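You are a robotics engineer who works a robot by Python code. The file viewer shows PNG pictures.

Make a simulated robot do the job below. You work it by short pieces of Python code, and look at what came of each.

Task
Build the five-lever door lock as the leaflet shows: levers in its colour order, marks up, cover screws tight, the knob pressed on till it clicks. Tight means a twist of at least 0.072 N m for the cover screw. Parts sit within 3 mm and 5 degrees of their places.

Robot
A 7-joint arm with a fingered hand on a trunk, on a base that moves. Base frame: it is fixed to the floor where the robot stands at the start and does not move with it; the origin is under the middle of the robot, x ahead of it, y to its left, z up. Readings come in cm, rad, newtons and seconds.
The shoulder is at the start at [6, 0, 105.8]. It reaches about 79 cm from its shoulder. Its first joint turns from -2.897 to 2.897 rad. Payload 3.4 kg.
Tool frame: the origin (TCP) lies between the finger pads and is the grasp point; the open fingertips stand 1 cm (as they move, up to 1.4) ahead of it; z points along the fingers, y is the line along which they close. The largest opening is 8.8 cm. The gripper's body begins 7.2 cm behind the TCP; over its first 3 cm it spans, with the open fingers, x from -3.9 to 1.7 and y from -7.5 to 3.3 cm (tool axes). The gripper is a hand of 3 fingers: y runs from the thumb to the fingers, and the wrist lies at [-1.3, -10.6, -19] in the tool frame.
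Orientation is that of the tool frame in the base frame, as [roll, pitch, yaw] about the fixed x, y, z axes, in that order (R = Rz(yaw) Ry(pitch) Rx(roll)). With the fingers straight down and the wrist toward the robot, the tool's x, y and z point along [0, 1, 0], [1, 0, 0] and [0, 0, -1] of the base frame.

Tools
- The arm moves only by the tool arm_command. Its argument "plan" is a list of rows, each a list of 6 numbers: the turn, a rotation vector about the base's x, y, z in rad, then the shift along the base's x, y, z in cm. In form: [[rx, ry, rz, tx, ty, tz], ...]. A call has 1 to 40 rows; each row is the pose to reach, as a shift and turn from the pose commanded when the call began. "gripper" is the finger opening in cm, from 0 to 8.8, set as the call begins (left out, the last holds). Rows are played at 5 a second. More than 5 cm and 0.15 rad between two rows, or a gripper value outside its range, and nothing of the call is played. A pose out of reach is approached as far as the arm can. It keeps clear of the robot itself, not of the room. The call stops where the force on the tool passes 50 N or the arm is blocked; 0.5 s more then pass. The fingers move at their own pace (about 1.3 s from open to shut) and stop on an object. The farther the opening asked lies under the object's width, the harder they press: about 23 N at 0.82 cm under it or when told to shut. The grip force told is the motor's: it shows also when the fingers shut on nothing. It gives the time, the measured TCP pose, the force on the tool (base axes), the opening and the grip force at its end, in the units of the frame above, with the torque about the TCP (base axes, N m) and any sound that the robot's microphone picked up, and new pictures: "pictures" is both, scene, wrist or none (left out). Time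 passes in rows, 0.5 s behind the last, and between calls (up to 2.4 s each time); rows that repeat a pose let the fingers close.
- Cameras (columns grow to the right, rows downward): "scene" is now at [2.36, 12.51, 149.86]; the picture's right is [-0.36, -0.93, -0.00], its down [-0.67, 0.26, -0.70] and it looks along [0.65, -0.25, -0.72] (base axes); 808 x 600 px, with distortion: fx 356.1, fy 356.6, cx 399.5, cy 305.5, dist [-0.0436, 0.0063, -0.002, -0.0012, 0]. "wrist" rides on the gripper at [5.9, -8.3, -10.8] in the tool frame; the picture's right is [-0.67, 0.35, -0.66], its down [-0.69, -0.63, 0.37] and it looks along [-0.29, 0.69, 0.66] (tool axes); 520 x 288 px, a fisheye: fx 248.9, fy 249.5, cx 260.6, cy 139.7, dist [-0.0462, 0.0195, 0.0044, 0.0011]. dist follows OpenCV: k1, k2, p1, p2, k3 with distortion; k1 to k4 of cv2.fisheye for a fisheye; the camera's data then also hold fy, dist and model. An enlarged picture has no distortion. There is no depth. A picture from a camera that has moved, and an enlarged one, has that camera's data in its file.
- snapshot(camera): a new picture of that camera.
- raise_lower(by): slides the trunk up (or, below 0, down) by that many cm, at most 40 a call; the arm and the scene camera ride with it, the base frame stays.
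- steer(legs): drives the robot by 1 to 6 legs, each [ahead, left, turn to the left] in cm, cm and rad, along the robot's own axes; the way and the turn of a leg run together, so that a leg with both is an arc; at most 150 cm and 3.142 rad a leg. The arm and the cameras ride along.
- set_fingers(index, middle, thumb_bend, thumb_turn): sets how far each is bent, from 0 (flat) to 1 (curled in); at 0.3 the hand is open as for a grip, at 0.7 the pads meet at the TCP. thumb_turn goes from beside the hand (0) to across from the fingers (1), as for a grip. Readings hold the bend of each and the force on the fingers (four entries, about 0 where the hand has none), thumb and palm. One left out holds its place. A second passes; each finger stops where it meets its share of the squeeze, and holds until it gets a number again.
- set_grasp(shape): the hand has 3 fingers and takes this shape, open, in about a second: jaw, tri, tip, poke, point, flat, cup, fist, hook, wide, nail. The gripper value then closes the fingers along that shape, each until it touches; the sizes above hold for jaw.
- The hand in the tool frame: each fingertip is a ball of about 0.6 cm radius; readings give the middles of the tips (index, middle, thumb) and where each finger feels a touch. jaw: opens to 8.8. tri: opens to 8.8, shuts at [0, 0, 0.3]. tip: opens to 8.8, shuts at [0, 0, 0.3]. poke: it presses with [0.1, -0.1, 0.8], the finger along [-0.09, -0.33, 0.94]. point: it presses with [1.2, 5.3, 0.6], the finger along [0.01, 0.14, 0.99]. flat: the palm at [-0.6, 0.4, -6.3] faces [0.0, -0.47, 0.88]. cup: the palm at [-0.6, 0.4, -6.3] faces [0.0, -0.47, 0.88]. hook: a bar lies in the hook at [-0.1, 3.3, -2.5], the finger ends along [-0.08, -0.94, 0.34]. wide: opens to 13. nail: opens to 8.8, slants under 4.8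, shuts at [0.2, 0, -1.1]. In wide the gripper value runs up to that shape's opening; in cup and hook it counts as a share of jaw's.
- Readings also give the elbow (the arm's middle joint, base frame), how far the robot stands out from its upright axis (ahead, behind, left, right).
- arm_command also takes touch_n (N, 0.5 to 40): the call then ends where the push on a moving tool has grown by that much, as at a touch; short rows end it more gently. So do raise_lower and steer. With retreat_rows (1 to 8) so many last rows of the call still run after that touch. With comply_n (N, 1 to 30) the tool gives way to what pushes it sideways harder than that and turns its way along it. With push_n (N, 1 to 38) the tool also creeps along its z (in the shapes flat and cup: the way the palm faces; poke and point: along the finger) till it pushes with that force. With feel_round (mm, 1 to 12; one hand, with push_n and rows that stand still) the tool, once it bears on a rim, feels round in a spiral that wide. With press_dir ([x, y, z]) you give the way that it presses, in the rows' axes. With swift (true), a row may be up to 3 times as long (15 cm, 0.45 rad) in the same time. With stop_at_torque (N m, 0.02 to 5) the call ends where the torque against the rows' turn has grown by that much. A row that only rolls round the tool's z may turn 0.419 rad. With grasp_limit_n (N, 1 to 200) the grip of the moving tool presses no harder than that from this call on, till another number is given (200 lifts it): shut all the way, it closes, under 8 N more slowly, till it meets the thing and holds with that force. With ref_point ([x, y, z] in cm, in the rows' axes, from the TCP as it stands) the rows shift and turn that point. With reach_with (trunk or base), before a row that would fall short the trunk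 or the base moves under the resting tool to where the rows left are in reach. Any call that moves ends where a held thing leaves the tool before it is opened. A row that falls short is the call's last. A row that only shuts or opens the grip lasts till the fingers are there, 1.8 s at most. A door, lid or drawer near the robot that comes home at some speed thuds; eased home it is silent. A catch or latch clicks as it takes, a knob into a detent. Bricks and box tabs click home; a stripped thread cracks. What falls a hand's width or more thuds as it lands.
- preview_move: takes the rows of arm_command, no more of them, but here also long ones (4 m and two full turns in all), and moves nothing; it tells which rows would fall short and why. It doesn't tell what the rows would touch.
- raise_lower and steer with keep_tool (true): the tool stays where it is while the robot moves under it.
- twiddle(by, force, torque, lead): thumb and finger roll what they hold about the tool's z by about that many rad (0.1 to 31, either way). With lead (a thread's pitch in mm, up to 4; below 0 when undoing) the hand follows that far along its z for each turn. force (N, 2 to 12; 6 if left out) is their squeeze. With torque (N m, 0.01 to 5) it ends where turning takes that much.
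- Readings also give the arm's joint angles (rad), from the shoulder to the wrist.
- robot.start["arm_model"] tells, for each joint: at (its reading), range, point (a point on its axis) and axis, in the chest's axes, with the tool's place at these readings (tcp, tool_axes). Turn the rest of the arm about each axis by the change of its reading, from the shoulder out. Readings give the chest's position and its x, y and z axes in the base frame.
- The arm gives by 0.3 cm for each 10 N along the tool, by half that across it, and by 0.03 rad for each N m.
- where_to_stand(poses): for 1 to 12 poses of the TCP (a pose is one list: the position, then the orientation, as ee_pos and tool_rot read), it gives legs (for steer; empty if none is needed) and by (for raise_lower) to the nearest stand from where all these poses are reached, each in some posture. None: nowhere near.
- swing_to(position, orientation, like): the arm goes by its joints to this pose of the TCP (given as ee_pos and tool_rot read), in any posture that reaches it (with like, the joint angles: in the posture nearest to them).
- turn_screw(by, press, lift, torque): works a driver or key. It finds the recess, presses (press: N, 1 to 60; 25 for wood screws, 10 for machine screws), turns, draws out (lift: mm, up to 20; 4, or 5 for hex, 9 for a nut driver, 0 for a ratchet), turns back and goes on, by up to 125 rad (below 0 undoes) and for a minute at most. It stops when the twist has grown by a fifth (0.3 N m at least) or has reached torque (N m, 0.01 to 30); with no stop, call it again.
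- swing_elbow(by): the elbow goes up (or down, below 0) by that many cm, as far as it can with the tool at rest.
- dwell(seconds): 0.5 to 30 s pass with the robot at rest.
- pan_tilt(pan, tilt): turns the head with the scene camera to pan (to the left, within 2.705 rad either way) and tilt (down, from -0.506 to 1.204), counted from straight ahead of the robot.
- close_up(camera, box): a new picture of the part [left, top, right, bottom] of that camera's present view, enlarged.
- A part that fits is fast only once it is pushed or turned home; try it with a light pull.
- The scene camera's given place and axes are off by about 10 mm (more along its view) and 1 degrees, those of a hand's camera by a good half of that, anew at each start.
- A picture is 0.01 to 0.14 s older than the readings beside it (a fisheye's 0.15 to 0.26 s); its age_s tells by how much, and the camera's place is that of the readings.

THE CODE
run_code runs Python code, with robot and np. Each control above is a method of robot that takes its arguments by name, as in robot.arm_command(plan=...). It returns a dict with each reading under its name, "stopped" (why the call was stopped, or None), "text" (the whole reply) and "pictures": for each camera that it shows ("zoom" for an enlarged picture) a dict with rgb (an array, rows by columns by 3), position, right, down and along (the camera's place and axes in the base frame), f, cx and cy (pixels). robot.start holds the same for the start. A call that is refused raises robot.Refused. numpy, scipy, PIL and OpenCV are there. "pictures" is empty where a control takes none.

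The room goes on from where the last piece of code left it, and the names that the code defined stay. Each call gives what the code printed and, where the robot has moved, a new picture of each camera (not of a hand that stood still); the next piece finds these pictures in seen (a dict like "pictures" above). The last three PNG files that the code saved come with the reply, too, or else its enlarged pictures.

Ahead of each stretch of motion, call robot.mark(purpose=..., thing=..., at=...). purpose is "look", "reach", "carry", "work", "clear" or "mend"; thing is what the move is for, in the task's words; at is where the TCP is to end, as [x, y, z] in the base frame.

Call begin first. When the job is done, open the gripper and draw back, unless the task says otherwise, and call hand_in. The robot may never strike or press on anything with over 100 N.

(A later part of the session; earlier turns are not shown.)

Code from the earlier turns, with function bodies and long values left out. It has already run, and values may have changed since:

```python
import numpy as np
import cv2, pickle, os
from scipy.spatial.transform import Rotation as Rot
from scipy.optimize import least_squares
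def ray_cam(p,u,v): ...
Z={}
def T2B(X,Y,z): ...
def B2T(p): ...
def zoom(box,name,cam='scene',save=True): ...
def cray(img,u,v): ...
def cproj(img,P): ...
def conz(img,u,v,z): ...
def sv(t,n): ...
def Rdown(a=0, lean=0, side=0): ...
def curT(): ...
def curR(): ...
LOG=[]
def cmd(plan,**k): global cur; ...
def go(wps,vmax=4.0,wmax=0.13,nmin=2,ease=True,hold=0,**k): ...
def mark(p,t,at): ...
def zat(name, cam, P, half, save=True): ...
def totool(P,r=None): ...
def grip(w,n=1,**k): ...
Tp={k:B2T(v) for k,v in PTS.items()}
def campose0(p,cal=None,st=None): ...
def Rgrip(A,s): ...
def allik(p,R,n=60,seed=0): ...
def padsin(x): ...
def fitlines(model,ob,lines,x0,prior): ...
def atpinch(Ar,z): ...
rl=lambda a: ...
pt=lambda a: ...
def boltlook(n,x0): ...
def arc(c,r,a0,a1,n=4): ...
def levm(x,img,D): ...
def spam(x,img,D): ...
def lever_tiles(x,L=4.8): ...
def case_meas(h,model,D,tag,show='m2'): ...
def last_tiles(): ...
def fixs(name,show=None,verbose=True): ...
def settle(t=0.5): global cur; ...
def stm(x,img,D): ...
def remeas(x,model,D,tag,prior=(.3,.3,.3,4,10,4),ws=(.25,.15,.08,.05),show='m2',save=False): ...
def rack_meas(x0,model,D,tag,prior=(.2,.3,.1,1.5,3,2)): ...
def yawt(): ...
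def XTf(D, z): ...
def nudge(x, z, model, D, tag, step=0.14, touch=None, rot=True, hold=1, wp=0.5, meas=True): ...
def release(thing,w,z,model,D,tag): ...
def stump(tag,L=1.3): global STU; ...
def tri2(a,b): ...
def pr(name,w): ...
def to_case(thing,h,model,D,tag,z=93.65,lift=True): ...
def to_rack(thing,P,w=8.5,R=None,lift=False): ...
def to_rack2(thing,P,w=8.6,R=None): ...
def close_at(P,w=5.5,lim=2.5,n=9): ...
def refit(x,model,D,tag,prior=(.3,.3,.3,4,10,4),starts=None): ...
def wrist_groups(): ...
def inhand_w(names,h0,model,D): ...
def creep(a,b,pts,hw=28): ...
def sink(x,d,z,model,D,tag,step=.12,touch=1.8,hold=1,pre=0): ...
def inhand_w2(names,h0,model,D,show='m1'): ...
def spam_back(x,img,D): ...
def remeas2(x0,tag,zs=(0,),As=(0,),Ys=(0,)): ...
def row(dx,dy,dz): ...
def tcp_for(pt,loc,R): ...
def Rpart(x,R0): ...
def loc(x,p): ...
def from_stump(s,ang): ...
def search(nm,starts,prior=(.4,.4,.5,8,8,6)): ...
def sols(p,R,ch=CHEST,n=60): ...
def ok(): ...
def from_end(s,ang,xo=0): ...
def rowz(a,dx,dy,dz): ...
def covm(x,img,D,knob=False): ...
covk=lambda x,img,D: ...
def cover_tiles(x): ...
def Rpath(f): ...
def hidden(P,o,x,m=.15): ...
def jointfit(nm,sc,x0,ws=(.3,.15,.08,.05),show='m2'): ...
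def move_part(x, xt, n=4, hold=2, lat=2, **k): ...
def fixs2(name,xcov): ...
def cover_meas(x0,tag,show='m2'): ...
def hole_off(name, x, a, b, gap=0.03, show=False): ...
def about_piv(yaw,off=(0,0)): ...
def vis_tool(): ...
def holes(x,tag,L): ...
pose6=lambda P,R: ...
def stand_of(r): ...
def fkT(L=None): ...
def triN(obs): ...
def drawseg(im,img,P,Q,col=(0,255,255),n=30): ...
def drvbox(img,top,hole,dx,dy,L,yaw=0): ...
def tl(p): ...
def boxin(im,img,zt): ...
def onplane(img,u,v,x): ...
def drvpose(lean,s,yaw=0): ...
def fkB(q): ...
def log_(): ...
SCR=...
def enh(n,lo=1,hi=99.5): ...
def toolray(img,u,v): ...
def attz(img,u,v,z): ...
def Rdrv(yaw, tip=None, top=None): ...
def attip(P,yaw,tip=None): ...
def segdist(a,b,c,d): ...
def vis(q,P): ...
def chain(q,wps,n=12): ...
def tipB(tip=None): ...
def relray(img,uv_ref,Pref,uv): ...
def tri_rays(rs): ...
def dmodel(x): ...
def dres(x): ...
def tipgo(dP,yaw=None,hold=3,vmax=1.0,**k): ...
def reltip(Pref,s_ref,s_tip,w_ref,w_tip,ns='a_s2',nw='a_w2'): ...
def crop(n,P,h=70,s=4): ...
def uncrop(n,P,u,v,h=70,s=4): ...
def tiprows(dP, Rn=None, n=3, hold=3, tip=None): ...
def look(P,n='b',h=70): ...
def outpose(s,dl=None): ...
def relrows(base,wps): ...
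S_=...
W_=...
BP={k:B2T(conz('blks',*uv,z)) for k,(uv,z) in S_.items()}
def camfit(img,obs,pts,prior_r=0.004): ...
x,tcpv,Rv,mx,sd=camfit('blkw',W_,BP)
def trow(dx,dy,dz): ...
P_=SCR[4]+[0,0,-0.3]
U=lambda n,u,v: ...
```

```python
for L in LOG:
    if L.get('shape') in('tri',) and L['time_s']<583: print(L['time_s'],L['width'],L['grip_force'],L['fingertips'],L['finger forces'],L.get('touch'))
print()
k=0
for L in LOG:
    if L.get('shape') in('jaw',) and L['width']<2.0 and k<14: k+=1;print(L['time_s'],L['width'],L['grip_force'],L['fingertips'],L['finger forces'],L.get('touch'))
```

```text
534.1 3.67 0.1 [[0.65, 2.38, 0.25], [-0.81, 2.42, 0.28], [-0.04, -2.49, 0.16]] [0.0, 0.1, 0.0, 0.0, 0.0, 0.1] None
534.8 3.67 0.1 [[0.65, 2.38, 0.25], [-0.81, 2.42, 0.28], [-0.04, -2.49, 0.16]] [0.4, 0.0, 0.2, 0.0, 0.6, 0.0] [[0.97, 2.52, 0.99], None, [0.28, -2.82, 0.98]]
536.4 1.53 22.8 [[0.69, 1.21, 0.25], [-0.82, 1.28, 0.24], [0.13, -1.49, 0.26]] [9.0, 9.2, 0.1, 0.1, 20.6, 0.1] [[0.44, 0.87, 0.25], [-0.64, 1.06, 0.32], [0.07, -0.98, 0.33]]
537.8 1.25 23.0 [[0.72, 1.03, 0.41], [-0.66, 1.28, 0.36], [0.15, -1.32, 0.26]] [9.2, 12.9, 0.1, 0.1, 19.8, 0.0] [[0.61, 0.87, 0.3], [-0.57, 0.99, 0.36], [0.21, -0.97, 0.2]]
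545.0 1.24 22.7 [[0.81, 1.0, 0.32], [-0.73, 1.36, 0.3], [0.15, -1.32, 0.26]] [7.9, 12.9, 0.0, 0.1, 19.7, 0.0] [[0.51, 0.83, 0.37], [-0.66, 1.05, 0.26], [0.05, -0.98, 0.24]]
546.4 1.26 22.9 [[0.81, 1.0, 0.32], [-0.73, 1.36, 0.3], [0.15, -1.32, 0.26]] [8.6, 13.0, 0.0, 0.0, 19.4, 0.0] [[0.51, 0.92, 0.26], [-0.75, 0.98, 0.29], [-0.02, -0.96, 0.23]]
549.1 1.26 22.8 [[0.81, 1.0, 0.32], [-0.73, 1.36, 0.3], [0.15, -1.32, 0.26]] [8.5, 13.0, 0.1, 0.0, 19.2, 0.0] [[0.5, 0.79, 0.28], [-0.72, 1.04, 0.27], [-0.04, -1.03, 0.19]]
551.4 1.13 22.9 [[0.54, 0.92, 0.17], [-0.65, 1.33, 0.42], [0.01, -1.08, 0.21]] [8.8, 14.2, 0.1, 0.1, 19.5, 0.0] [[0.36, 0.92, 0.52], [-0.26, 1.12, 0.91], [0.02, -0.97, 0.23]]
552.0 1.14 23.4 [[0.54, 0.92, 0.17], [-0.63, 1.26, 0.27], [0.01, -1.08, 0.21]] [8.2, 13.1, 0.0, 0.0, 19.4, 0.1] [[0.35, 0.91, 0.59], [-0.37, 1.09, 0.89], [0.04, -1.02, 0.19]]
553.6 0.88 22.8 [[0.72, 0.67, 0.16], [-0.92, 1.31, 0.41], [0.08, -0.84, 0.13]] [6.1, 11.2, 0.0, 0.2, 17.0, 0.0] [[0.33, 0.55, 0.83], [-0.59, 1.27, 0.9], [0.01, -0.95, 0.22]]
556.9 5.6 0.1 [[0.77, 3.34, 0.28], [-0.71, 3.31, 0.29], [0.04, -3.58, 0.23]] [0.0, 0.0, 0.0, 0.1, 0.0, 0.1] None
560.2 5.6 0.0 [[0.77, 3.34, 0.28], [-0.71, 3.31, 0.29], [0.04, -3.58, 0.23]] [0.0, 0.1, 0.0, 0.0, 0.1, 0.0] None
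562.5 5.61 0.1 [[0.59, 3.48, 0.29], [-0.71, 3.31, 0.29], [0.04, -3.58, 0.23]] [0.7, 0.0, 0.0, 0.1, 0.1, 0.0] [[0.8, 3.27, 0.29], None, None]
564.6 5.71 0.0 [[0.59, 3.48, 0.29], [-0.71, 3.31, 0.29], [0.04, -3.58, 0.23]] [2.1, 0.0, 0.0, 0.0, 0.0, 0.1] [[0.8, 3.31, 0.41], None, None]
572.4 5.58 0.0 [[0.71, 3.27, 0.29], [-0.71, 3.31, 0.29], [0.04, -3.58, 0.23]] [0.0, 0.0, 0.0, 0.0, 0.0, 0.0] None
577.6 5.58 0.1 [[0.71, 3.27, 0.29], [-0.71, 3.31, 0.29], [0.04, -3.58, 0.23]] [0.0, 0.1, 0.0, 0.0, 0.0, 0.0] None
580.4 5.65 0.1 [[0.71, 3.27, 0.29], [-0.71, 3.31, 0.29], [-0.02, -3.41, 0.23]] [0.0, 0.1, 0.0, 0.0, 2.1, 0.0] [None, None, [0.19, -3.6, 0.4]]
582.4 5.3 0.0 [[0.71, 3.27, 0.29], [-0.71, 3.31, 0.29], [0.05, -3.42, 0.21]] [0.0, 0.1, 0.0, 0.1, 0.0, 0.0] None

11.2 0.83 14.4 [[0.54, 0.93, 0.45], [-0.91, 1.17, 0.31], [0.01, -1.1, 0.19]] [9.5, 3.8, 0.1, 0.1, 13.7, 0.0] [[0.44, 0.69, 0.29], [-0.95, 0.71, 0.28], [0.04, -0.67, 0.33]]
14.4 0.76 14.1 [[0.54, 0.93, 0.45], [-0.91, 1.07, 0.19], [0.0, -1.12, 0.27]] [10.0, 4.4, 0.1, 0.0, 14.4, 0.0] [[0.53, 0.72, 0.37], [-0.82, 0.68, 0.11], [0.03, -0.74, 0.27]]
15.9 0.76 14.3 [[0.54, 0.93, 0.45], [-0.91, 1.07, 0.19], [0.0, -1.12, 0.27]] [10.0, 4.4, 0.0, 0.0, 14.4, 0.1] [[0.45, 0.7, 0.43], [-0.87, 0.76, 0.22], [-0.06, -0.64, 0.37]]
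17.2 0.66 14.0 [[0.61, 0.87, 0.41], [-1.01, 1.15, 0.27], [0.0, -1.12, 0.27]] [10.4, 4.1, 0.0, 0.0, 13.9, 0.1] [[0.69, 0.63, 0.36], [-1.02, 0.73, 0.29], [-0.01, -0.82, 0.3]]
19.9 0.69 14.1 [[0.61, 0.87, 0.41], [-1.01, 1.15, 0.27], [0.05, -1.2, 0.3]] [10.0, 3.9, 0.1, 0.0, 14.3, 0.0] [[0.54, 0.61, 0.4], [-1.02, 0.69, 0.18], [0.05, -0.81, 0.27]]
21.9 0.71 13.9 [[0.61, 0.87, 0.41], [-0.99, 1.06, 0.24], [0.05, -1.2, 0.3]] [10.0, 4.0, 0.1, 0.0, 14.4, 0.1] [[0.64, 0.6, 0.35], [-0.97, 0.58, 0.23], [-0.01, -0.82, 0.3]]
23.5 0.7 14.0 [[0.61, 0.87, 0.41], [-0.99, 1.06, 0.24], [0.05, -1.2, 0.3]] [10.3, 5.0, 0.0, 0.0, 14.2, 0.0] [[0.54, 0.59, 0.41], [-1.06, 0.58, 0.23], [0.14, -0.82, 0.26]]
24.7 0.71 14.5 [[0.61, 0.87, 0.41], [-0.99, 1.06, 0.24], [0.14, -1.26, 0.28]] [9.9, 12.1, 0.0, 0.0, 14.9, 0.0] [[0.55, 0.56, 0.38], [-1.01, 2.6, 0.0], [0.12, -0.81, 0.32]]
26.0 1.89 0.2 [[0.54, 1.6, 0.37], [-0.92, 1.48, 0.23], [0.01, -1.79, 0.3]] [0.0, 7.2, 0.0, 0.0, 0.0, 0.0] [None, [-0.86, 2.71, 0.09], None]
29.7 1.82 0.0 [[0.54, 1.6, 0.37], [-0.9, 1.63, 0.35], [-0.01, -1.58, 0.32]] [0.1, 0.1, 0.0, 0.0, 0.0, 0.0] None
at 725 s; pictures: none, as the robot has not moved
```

```python
H1=B2T(conz('blks2',185,330,90.82));print(H1)
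mark('mend','cover screw',H1)
cmd([row(0.05,-0.05,0.3),row(0.1,-0.1,1.2),row(0.2,0.5,2.4),row(0.3,2.0,3.0)],gripper=2.0);ok()
cur=robot.set_grasp(shape='tri');log_()
go([(H1+[0,-1.5,2.6],Rdown(55)),(H1+[0,0,1.7],Rdown(55))],vmax=1.5,gripper=2.0,hold=3);ok()
look(H1+[0,0,0.3],h=140);zoom([150,65,330,245],'blkw','wrist');zat('blks','scene',(82.3,38,89.5),40)
```

```text
[82.027 42.608 90.82 ]
t 726.4 T [81.407 35.716 93.82 ] yaw 55.02 tilt [-0.02 -0.03] F [-0.5 -0.  -0.4] w 1.83 g 0.1 stop None
   q [0.059, 0.93, 0.482, 1.215, 0.133, 0.59, -0.906] elbow [ 49.5  14.8 124.3] chest z 111.11 tips [[-0.03, 1.5, 0.36], [-0.68, -0.28, -4.04], [0.06, -1.68, 0.34]] ff [0.0, 0.0, 0.1, 0.0, 0.0, 0.0]
    joints allow a turn about the tool's z of: [2.094, -0.524]
t 727.3 T [81.4   35.746 93.84 ] yaw 55.02 tilt [-0.02 -0.03] F [-0.3 -0.1 -0.2] w 8.0 g 0.0 stop None
   q [0.061, 0.929, 0.482, 1.216, 0.133, 0.588, -0.906] elbow [ 49.5  14.8 124.3] chest z 111.11 tips [[0.67, 4.9, 0.27], [-0.76, 4.39, 0.35], [-0.05, -4.87, 0.14]] ff [0.1, 0.1, 0.0, 0.0, 0.0, 0.0]
t 729.8 T [82.269 42.524 92.56 ] yaw 55.02 tilt [-0.02 -0.03] F [-0.2 -0.5  0.3] w 1.99 g 0.1 stop None
   q [-0.143, 1.052, 0.407, 1.004, 0.089, 0.607, -0.763] elbow [ 50.7  19.7 121.2] chest z 111.11 tips [[0.73, 1.5, 0.27], [-0.76, 1.59, 0.29], [0.06, -1.76, 0.29]] ff [0.0, 0.0, 0.1, 0.0, 0.1, 0.1]
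    mean force: [0.0, 0.29, 0.0] | joints allow a turn about the tool's z of: [1.571, -0.349]
at 730 s; pictures: scene, wrist, b.png, blkw.png, blks.png
```

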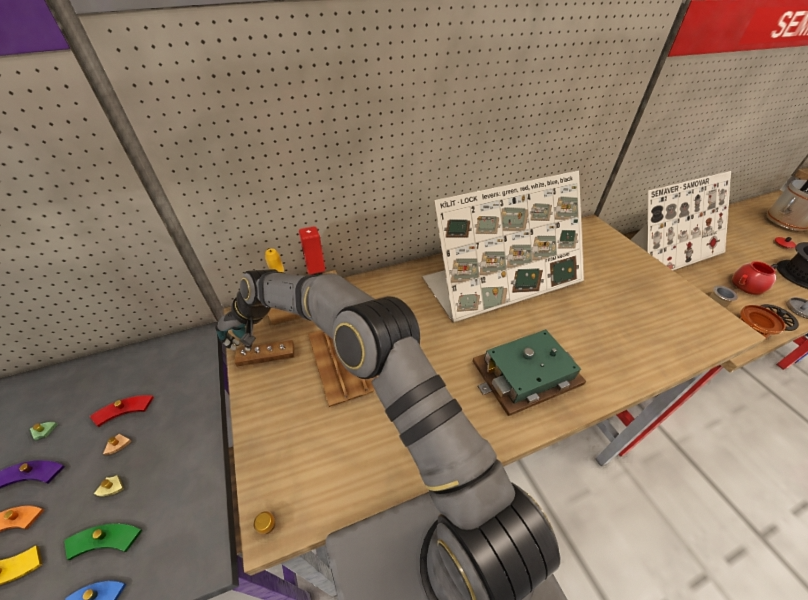

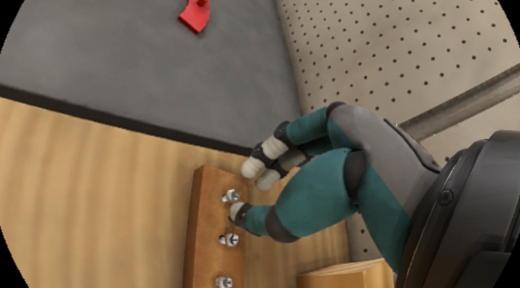

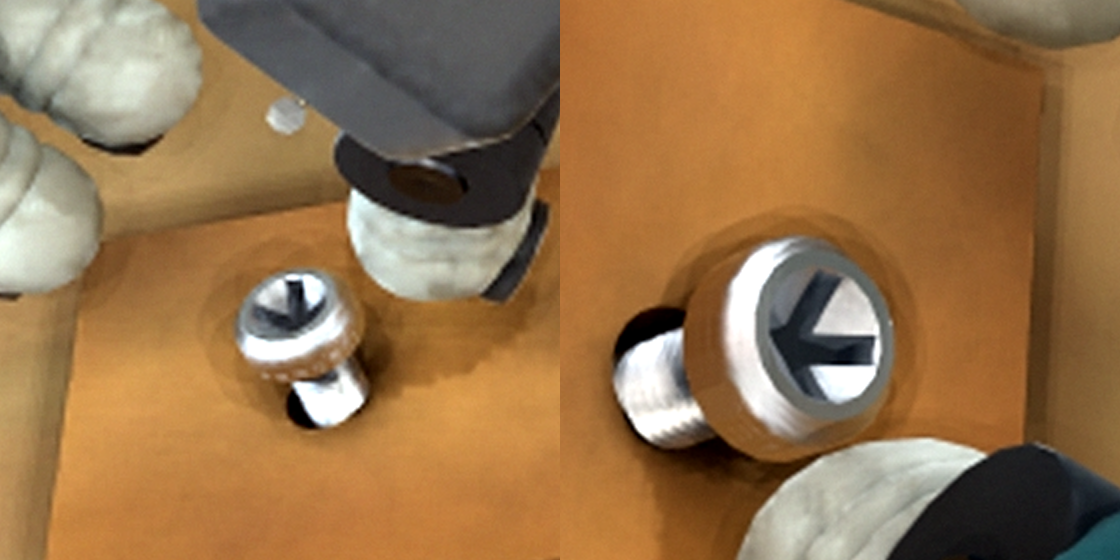

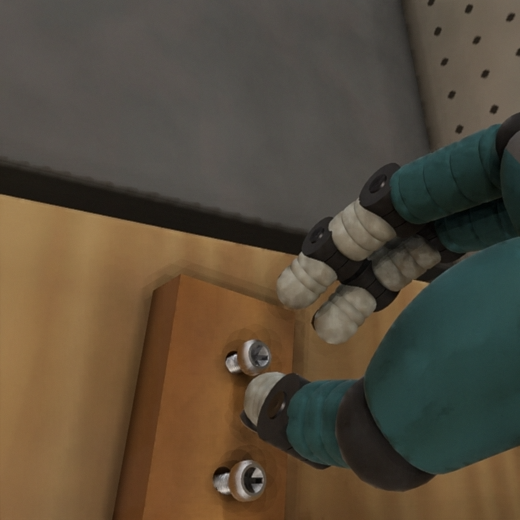

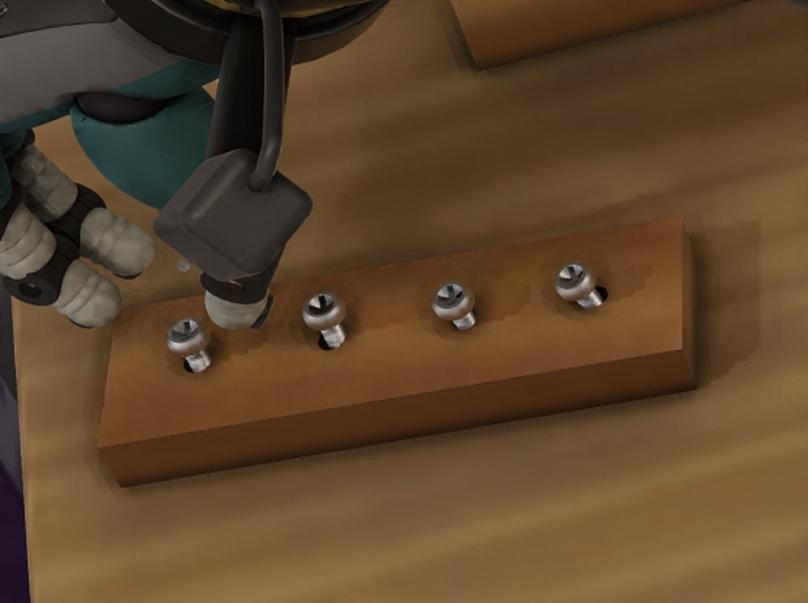

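```python
P_=H1+[0,0,0.3];U=lambda n,u,v:uncrop(n,P_,u,v,140,2)
for z in (1.5,1.6,1.7,1.8): print(attz(*U('b_w',265,335),z))
print('scene head',B2T(conz(*U('b_s',288,306),90.82)),totool(conz(*U('b_s',288,306),90.82)),'fk',fkT())
for nm,uv in (('thumb',(425,228)),('index',(32,222)),('middle',(130,78))):
    print(nm,[totool(conz(*U('b_s',*uv),z)).round(2) for z in (92.1,92.3)])
S_={'NLt':((98,446),89.5),'FLt':((113,312),89.5),'NLb':((121,487),87.92),'h1':((185.5,329),90.82),'h2':((321,303),90.82)}
W_={'NLt':(181,274),'FLt':(294,308),'NLb':(153,292),'h1':(260,355),'h2':(253,480.5)}
BP={k:B2T(conz('blks',*uv,z)) for k,(uv,z) in S_.items()}
x,tcpv,Rv,mx,sd=camfit('blkw',W_,BP);print(x.round(3),tcpv,curT(),mx,sd.round(3));print('head in tool',(T2B(*BP['h1'])-T2B(*tcpv))@Rv)
```

```text
[ 0.16  -0.277  1.5  ]
[ 0.114 -0.213  1.6  ]
[ 0.068 -0.149  1.7  ]
[ 0.022 -0.085  1.8  ]
scene head [82.013 42.642 90.82 ] [ 0.278 -0.05   1.74 ] fk [82.107 42.196 92.607]
thumb [array([ 0.14, -1.6 ,  0.46]), array([ 0.26, -1.74,  0.26])]
index [array([0.78, 1.4 , 0.46]), array([0.9 , 1.24, 0.26])]
middle [array([-0.66,  1.42,  0.46]), array([-0.54,  1.27,  0.26])]
[ 0.002  0.002 -0.002  0.067  0.201 -0.141] [82.269 42.737 92.405] [82.269 42.524 92.56 ] 1.4899487785373942 [0.004 0.004 0.003 0.08  0.069 0.093]
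head in tool [ 0.111 -0.23   1.585]
at 730 s; pictures: none, as the robot has not moved
```

```python
mark('reach','cover screw',H1)
cmd([trow(0.09*s,-0.25*s,z) for s,z in ((.6,0.6),(1,1.3),(1,1.72),(1,1.72))]);ok()
grip(0,n=1,grasp_limit_n=3);settle(0.5)
look(H1+[0,0,-0.3],'b2',h=140);print(fkT())
```

```text
t 730.9 T [81.776 42.353 90.76 ] yaw 55.02 tilt [-0.02 -0.03] F [ 0.3 -0.9  0. ] w 1.99 g 0.0 stop None
   q [-0.134, 1.072, 0.414, 1.03, 0.091, 0.567, -0.78] elbow [ 50.6  19.5 120.9] chest z 111.11 tips [[0.72, 1.52, 0.35], [-0.76, 1.59, 0.29], [0.06, -1.76, 0.29]] ff [0.0, 0.0, 0.1, 0.1, 0.1, 0.0]
    joints allow a turn about the tool's z of: [1.571, -0.349]
t 732.4 T [81.761 42.37  90.76 ] yaw 55.02 tilt [-0.02 -0.03] F [0.2 0.1 0.7] w 0.0 g 3.0 stop None
   q [-0.136, 1.072, 0.414, 1.031, 0.091, 0.567, -0.78] elbow [ 50.6  19.5 120.9] chest z 111.11 tips [[0.76, 0.87, 0.3], [-0.78, 0.52, 0.21], [0.0, -0.47, 0.17]] ff [3.2, 1.9, 0.1, 0.0, 3.3, 0.0]
    mean force: [-0.07, -0.32, 0.07] | touch: [[0.51, 0.63, 0.43], [-0.28, 0.55, 0.3], [-0.05, 0.04, 0.34]] | joints allow a turn about the tool's z of: [1.571, -0.349]
t 732.9 T [81.761 42.37  90.77 ] yaw 55.02 tilt [-0.02 -0.03] F [0.1 0.3 0.1] w 0.0 g 3.5 stop None
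   q [-0.136, 1.072, 0.414, 1.031, 0.091, 0.567, -0.78] elbow [ 50.6  19.5 120.9] chest z 111.11 tips [[0.76, 0.87, 0.3], [-0.78, 0.52, 0.21], [0.0, -0.47, 0.17]] ff [3.3, 2.2, 0.1, 0.0, 3.5, 0.1]
    mean force: [-0.16, -0.06, 0.58] | touch: [[0.51, 0.56, 0.27], [-0.27, 0.43, 0.27], [0.04, -0.1, 0.27]]
[81.73  42.208 90.895]
at 733 s; pictures: scene, wrist, b2.png
```

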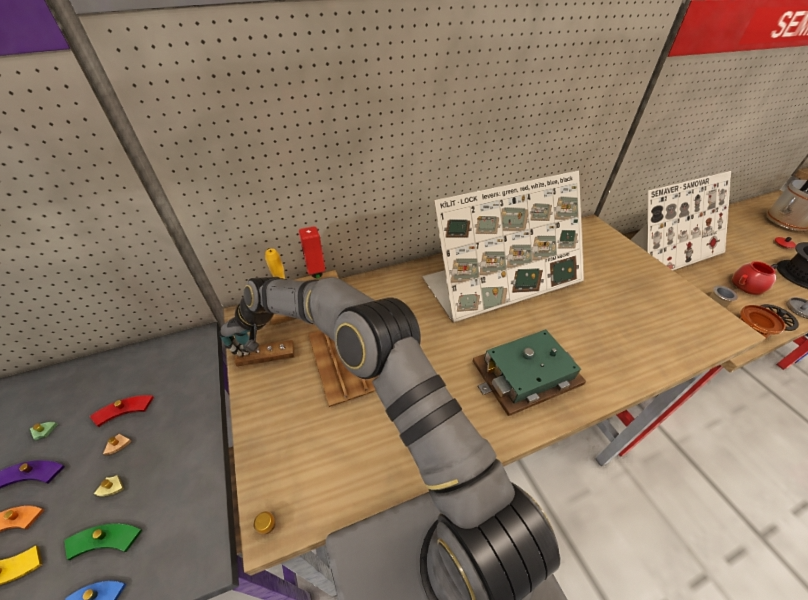

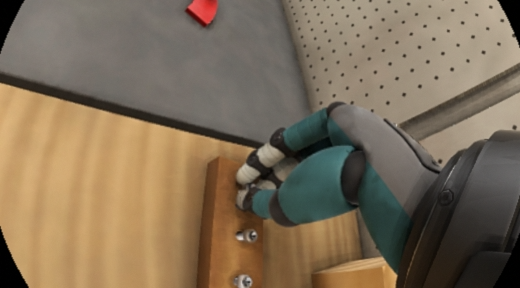

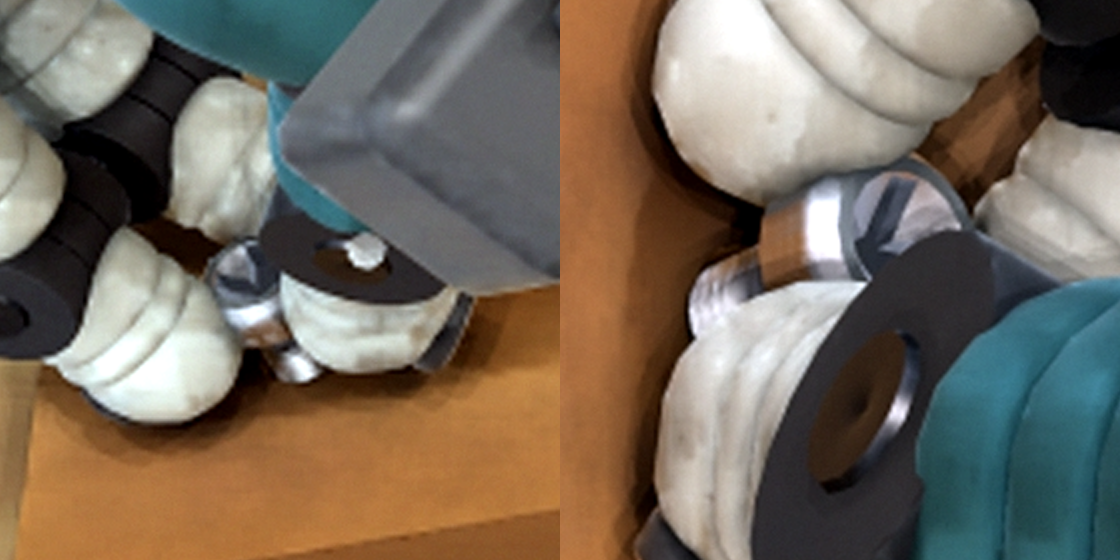

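```python
mark('carry','cover screw',Tp['bBR']+[0,0,3])
cmd([row(0.1*min(1,z),0.08*min(1,z),z) for z in (0.3,0.8,1.4,2.1,2.9,3.2,3.2)]);ok()
look(tipB(np.array([0,0.2,1.0])),'b',h=140);print(fkT())
```

```text
t 735.0 T [82.011 42.276 94.09 ] yaw 55.02 tilt [-0.02 -0.03] F [-0.2 -0.3 -0.2] w 0.0 g 2.7 stop None
   q [-0.141, 1.018, 0.407, 1.018, 0.089, 0.627, -0.75] elbow [ 50.1  19.3 122. ] chest z 111.11 tips [[0.87, 0.76, 0.3], [-0.78, 0.52, 0.21], [-0.04, -0.37, 0.19]] ff [2.7, 2.5, 0.1, 0.0, 2.5, 0.0]
    touch: [[0.38, 0.58, 0.38], [-0.38, 0.58, 0.78], [0.0, 0.06, 0.42]] | joints allow a turn about the tool's z of: [1.571, -0.349]
[81.873 42.158 93.969]
at 735 s; pictures: scene, wrist, b.png
```

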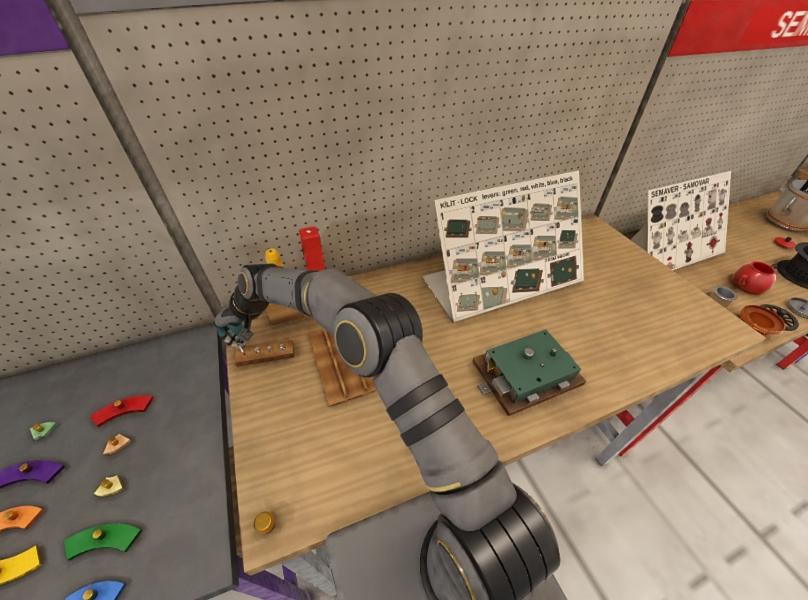

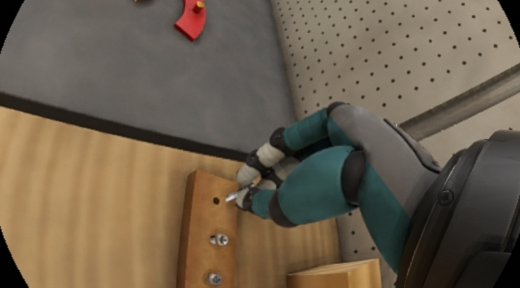

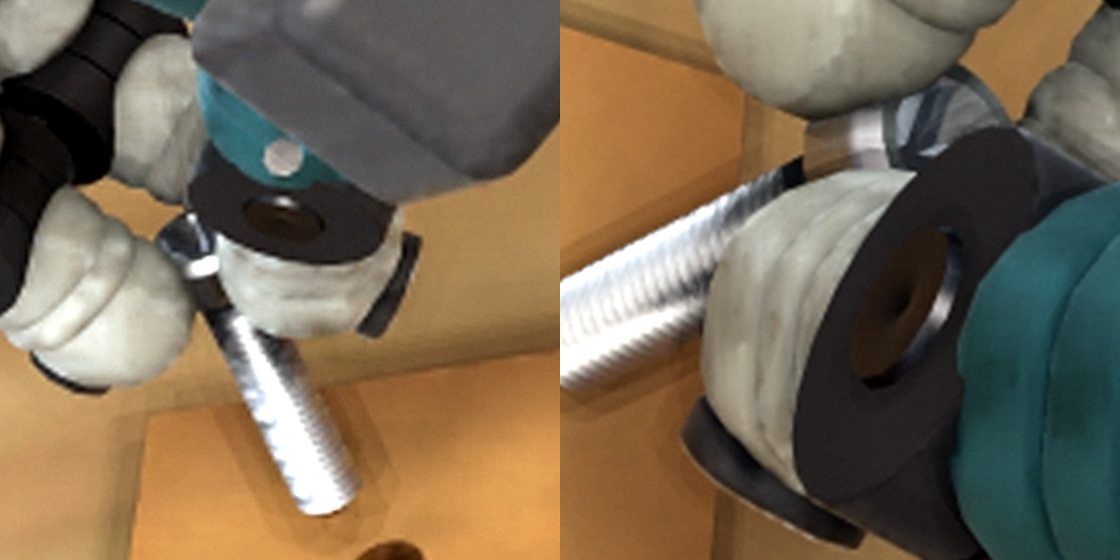

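```python
STIP=np.array([0.1,0.3,2.6])
def athole(k,h,yaw=45,tip=None,R=None):
    R=Rdown(yaw) if R is None else R;return np.array([Tp[k][0],Tp[k][1],93.09+h])-B2T(R@(STIP if tip is None else tip)),R
wp=[((78,33,97.5),Rdown(53)),((67,3,100),Rdown(48)),((60.5,-18,98.6),Rdown(45)),athole('bBR',1.0)]
pr('c',wp)
go(wp,vmax=4.0,hold=4);ok()
HC={k:np.array([Tp[k][0],Tp[k][1],93.09]) for k in ('bBR','bBL','bFR','bFL')}
def look2(P,n='b',h=140,hw=260):
    zat(n+'_s','scene',P,14,save=False);zat(n+'_w','wrist',P,24,save=False)
    def cr(nm,h):
        u=cproj(nm,T2B(*P))[0];s=280/h;M=np.array([[s,0,s*(h-u[0])],[0,s,s*(h-u[1])]],float);Z[nm]['M']=M
        return cv2.warpAffine(enh(nm),M,(560,560),flags=cv2.INTER_CUBIC)
    sv(np.hstack([cr(n+'_s',h),cr(n+'_w',hw)]),n)
def px(n,u,v):
    nm=n+('_s' if u<560 else '_w');M=Z[nm]['M'];u=u%560;return (nm,(u-M[0,2])/M[0,0],(v-M[1,2])/M[1,1])
look2(HC['bBR']+[0,0,1.6],h=160);print(fkT())
```

```text
c every row is in reach
t 740.7 T [ 59.135 -22.855  96.59 ] yaw 45.00 tilt [ 0.06 -0.02] F [ 1.4  0.7 -0.4] w 0.0 g 3.0 stop None
   q [1.307, 0.962, 0.471, 1.051, 0.255, 1.342, -1.862] elbow [ 34.5  -6.9 123.3] chest z 111.06 tips [[0.77, 0.68, 0.29], [-0.78, 0.52, 0.21], [0.0, -0.34, 0.18]] ff [3.4, 3.6, 0.0, 0.0, 2.0, 0.0]
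    mean force: [-0.03, -0.15, -0.03] | touch: [[0.45, 0.78, 0.52], [-0.36, 0.8, 0.64], [-0.04, 0.22, 0.47]] | joints allow a turn about the tool's z of: [4.014, -0.524]
[ 59.071 -22.974  96.611]
at 741 s; pictures: scene, wrist, b.png
```

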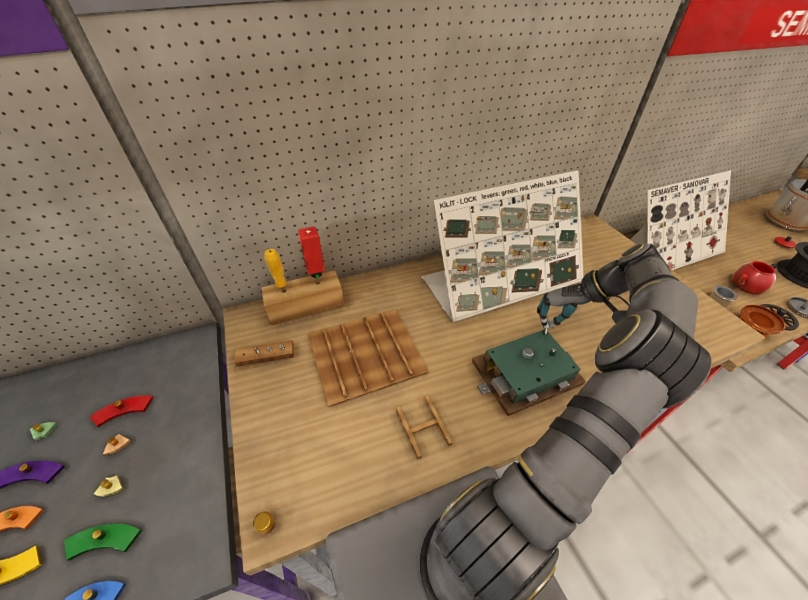

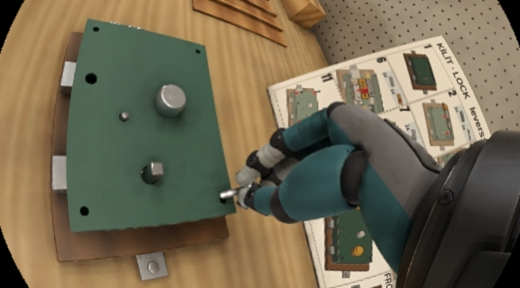

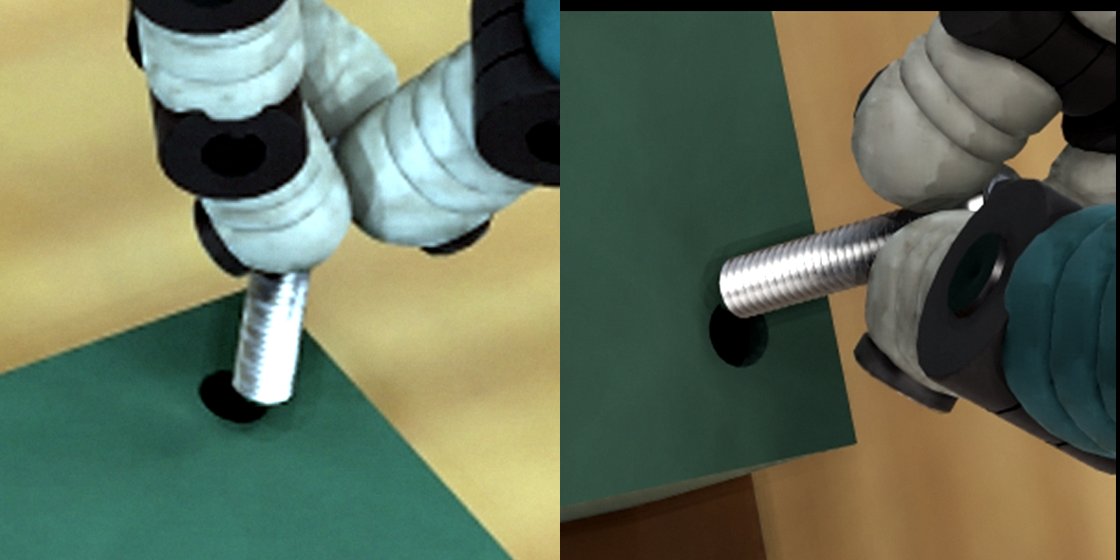

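```python
def plane_of(img_a,img_b):
    o,d=cray(*img_a);o2,d2=cray(*img_b);n=np.cross(d,d2);return n/np.linalg.norm(n)
def screwmeas(k,n,hs,es,us,hw,ew,uw):
    rs_=relray(n+'_s',px(n,*hs)[1:],HC[k],px(n,*es)[1:]);rw_=relray(n+'_w',px(n,*hw)[1:],HC[k],px(n,*ew)[1:])
    P,e=tri_rays([rs_,rw_]);a=B2T(np.cross(plane_of(px(n,*es),px(n,*us)),plane_of(px(n,*ew),px(n,*uw))));a/=np.linalg.norm(a);a*=-np.sign(a[2])
    tl_=totool(T2B(*P)-rw_[2]);at=T2B(*a)@curR()
    print('end rel hole',(P-HC[k]).round(3),e,'axis(down) deg',np.degrees(a[:2]).round(1),'end in tool',tl_.round(2),'axis tool',at.round(3),'at z .4',(tl_+at*(0.4-tl_[2])/at[2]).round(2),'shifts',B2T(rs_[2]).round(2),B2T(rw_[2]).round(2))
    return P,a,tl_,at
Pe,ae,te,ate=screwmeas('bBR','b',(233,396),(262,385),(279,275),(738,335),(744,287),(870,245))
```

```text
end rel hole [-0.419  0.285  0.772] [0.017, 0.017] axis(down) deg [-13.8  -0.3] end in tool [0.36 0.19 2.71] axis tool [ 0.168 -0.176  0.97 ] at z .4 [-0.04  0.61  0.4 ] shifts [ 0.02  0.03 -0.01] [-0.05  0.12 -0.02]
at 741 s; pictures: none, as the robot has not moved
```

```python
def upright(a):
    v=np.cross(T2B(*a),[0,0,-1.]);return Rot.from_rotvec(v/np.linalg.norm(v)*np.arcsin(np.linalg.norm(v))).as_matrix()@curR()
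Rn=upright(ae);d=HC['bBR']+[0,0,0.45]-Pe;print(d)
cmd(tiprows(d,Rn,n=4,hold=4,tip=te));ok()
look2(HC['bBR']+[0,0,1.4],h=160)
```

```text
[ 0.419 -0.285 -0.322]
t 742.4 T [ 58.922 -23.205  96.36 ] yaw 44.14 tilt [13.95  0.16] F [ 0.   0.4 -0.4] w 0.0 g 3.1 stop None
   q [1.482, 0.955, 0.579, 1.208, 0.389, 1.222, -2.101] elbow [ 30.6  -7.7 123.9] chest z 111.06 tips [[0.77, 0.68, 0.29], [-0.78, 0.52, 0.21], [0.0, -0.34, 0.18]] ff [3.3, 3.6, 0.0, 0.0, 1.9, 0.0]
    mean force: [0.05, -0.05, 0.24] | touch: [[0.44, 0.7, 0.42], [-0.35, 0.86, 0.81], [-0.02, 0.25, 0.3]] | joints allow a turn about the tool's z of: [4.712, -1.047]
at 742 s; pictures: scene, wrist, b.png
```

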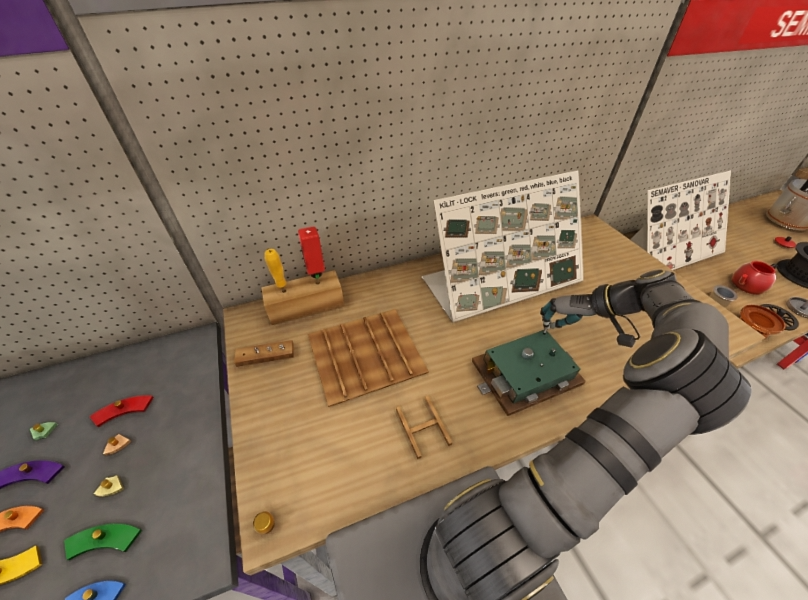

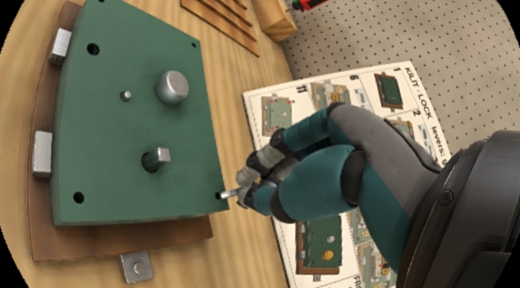

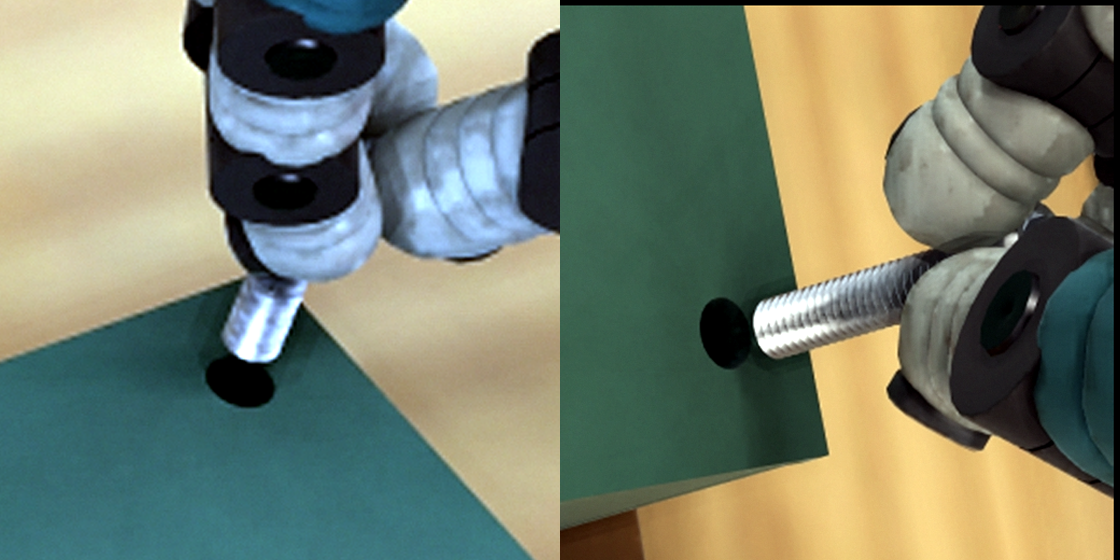

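```python
Pe,ae,te,ate=screwmeas('bBR','b',(240,380),(250,342),(275,283),(726,333),(777,328),(900,292))
```

```text
end rel hole [ 0.119 -0.06   0.409] [0.025, 0.025] axis(down) deg [-1.7  1.1] end in tool [0.31 0.26 2.87] axis tool [ 0.204 -0.182  0.962] at z .4 [-0.21  0.73  0.4 ] shifts [ 0.02  0.04 -0.02] [-0.08  0.1  -0.07]
at 742 s; pictures: none, as the robot has not moved
```

```python
cmd([row(-0.1,0.05,z) for z in (-0.1,-0.3,-0.5,-0.75,-0.75,-0.75)],touch_n=2.0)
look2(HC['bBR']+[0,0,1.0],h=160);print(fkT())
```

```text
t 743.8 T [ 58.942 -23.077  95.49 ] yaw 44.14 tilt [13.95  0.16] F [-0.8  0.2 -0.3] w 0.0 g 3.0 stop None
   q [1.484, 0.963, 0.576, 1.218, 0.387, 1.208, -2.114] elbow [ 30.8  -7.8 123.4] chest z 111.06 tips [[0.77, 0.68, 0.29], [-0.78, 0.52, 0.21], [0.0, -0.34, 0.18]] ff [3.6, 4.3, 0.0, 0.0, 1.9, 0.1]
    mean force: [0.0, 0.51, -0.2] | touch: [[0.37, 0.68, 0.46], [-0.41, 0.72, 0.73], [-0.04, 0.22, 0.28]] | joints allow a turn about the tool's z of: [6.283, -1.396]
[ 58.795 -23.284  95.544]
at 744 s; pictures: scene, wrist, b.png
```

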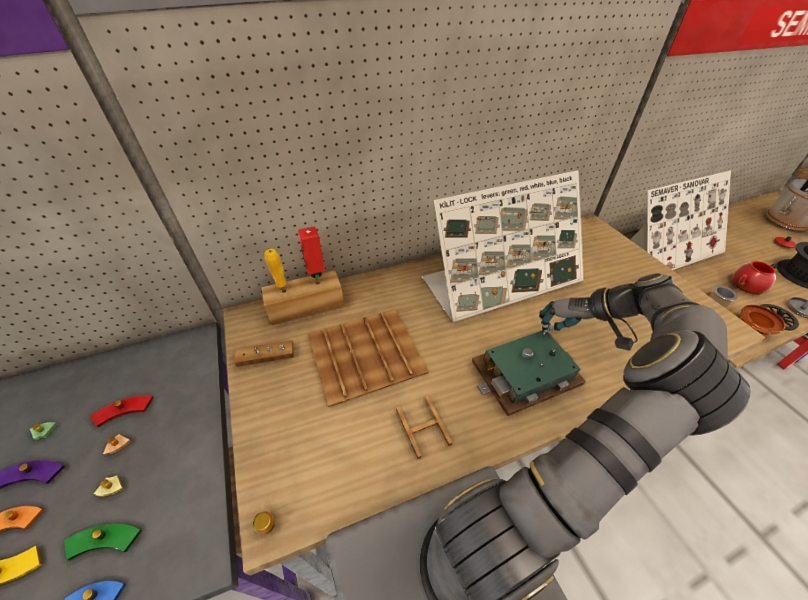

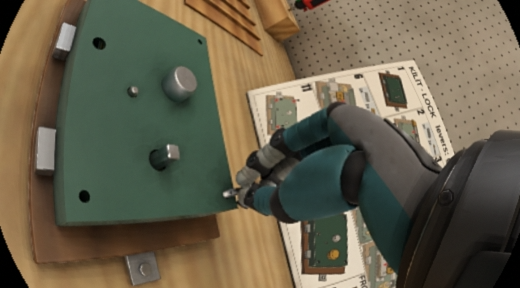

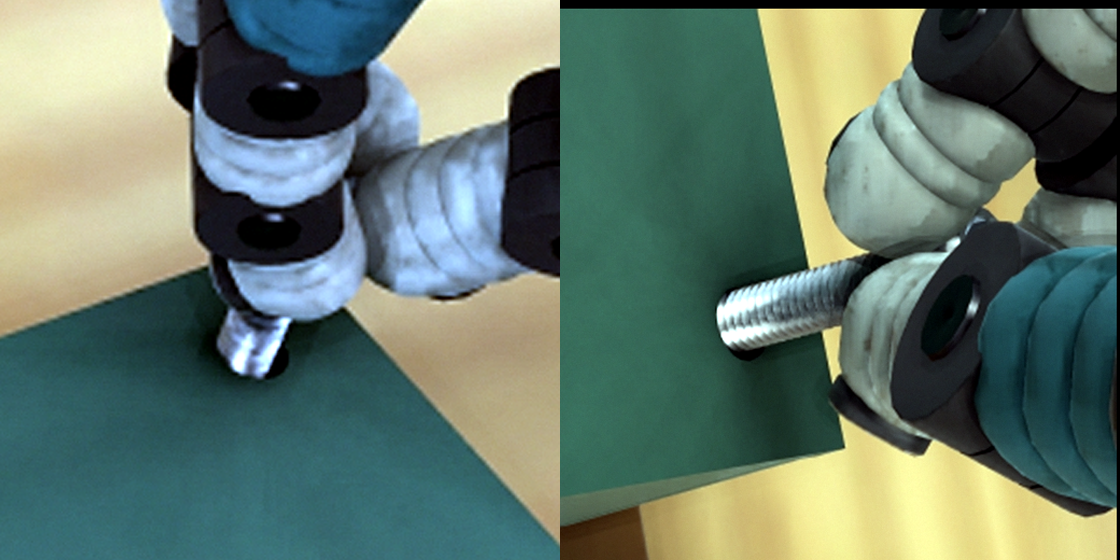

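```python
cmd([row(-0.03,-0.08,z) for z in (-0.15,-0.3,-0.45,-0.6,-0.75,-0.9,-0.9,-0.9)],touch_n=1.5)
look2(HC['bBR']+[0,0,0.8],h=160);print(fkT())
```

```text
t 745.8 T [ 58.968 -23.184  94.51 ] yaw 44.14 tilt [13.95  0.16] F [-0.4 -0.2  0.2] w 0.0 g 3.5 stop None
   q [1.48, 0.984, 0.572, 1.215, 0.384, 1.197, -2.126] elbow [ 30.7  -8.3 123. ] chest z 111.06 tips [[0.77, 0.68, 0.29], [-0.78, 0.52, 0.21], [0.0, -0.34, 0.18]] ff [3.7, 4.9, 0.1, 0.1, 1.9, 0.0]
    mean force: [0.02, -0.29, 0.01] | touch: [[0.37, 0.67, 0.43], [-0.48, 0.77, 0.72], [0.04, 0.28, 0.29]] | joints allow a turn about the tool's z of: [6.283, -1.222]
[ 58.849 -23.265  94.575]
at 746 s; pictures: scene, wrist, b.png
```

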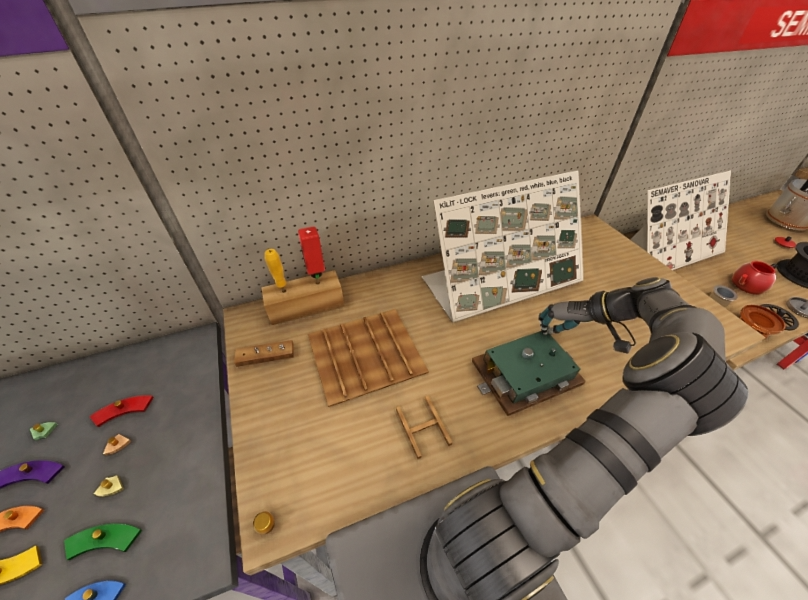

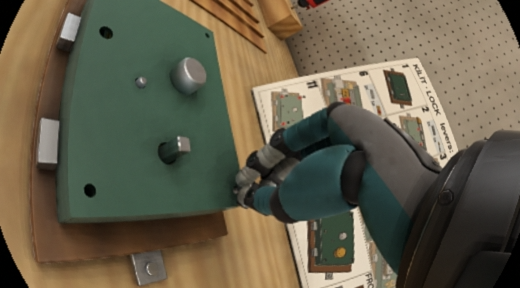

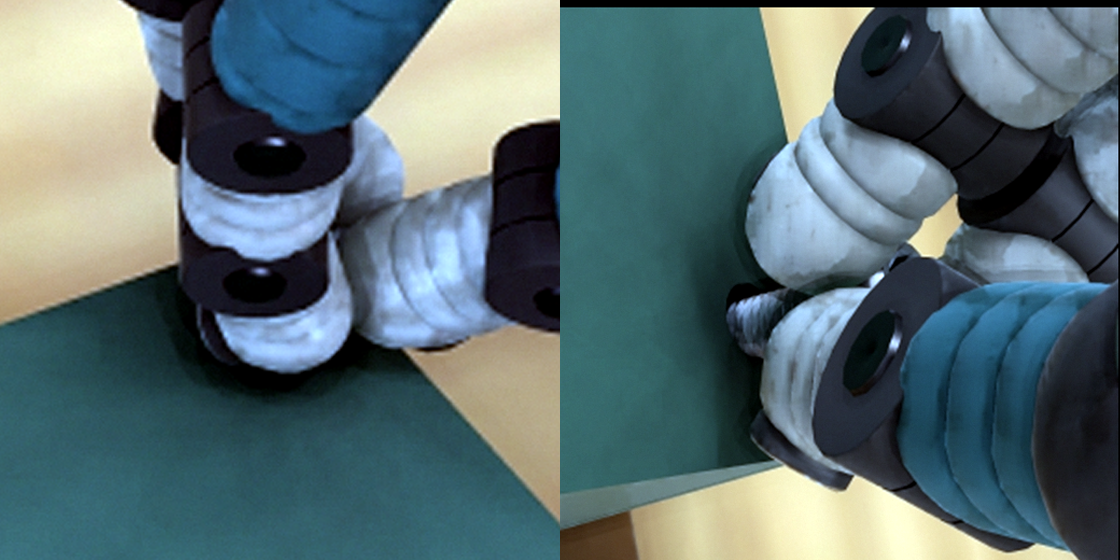

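```python
mark('clear','cover screw',curT()+[0,0,3])
grip(2.0,n=1);look2(HC['bBR']+[0,0,0.8],'b1',h=160)
```

```text
t 746.8 T [ 58.954 -23.167  94.52 ] yaw 44.14 tilt [13.95  0.16] F [ 0.2 -0.5  0. ] w 1.81 g 0.2 stop None
   q [1.482, 0.983, 0.572, 1.216, 0.384, 1.197, -2.126] elbow [ 30.7  -8.3 123. ] chest z 111.06 tips [[0.69, 1.54, 0.32], [-0.73, 1.6, 0.38], [0.04, -1.54, 0.26]] ff [0.0, 0.0, 0.1, 0.0, 0.1, 0.1]
    mean force: [0.13, -0.13, -0.37] | joints allow a turn about the tool's z of: [6.283, -1.222]
at 747 s; pictures: scene, wrist, b1.png
```

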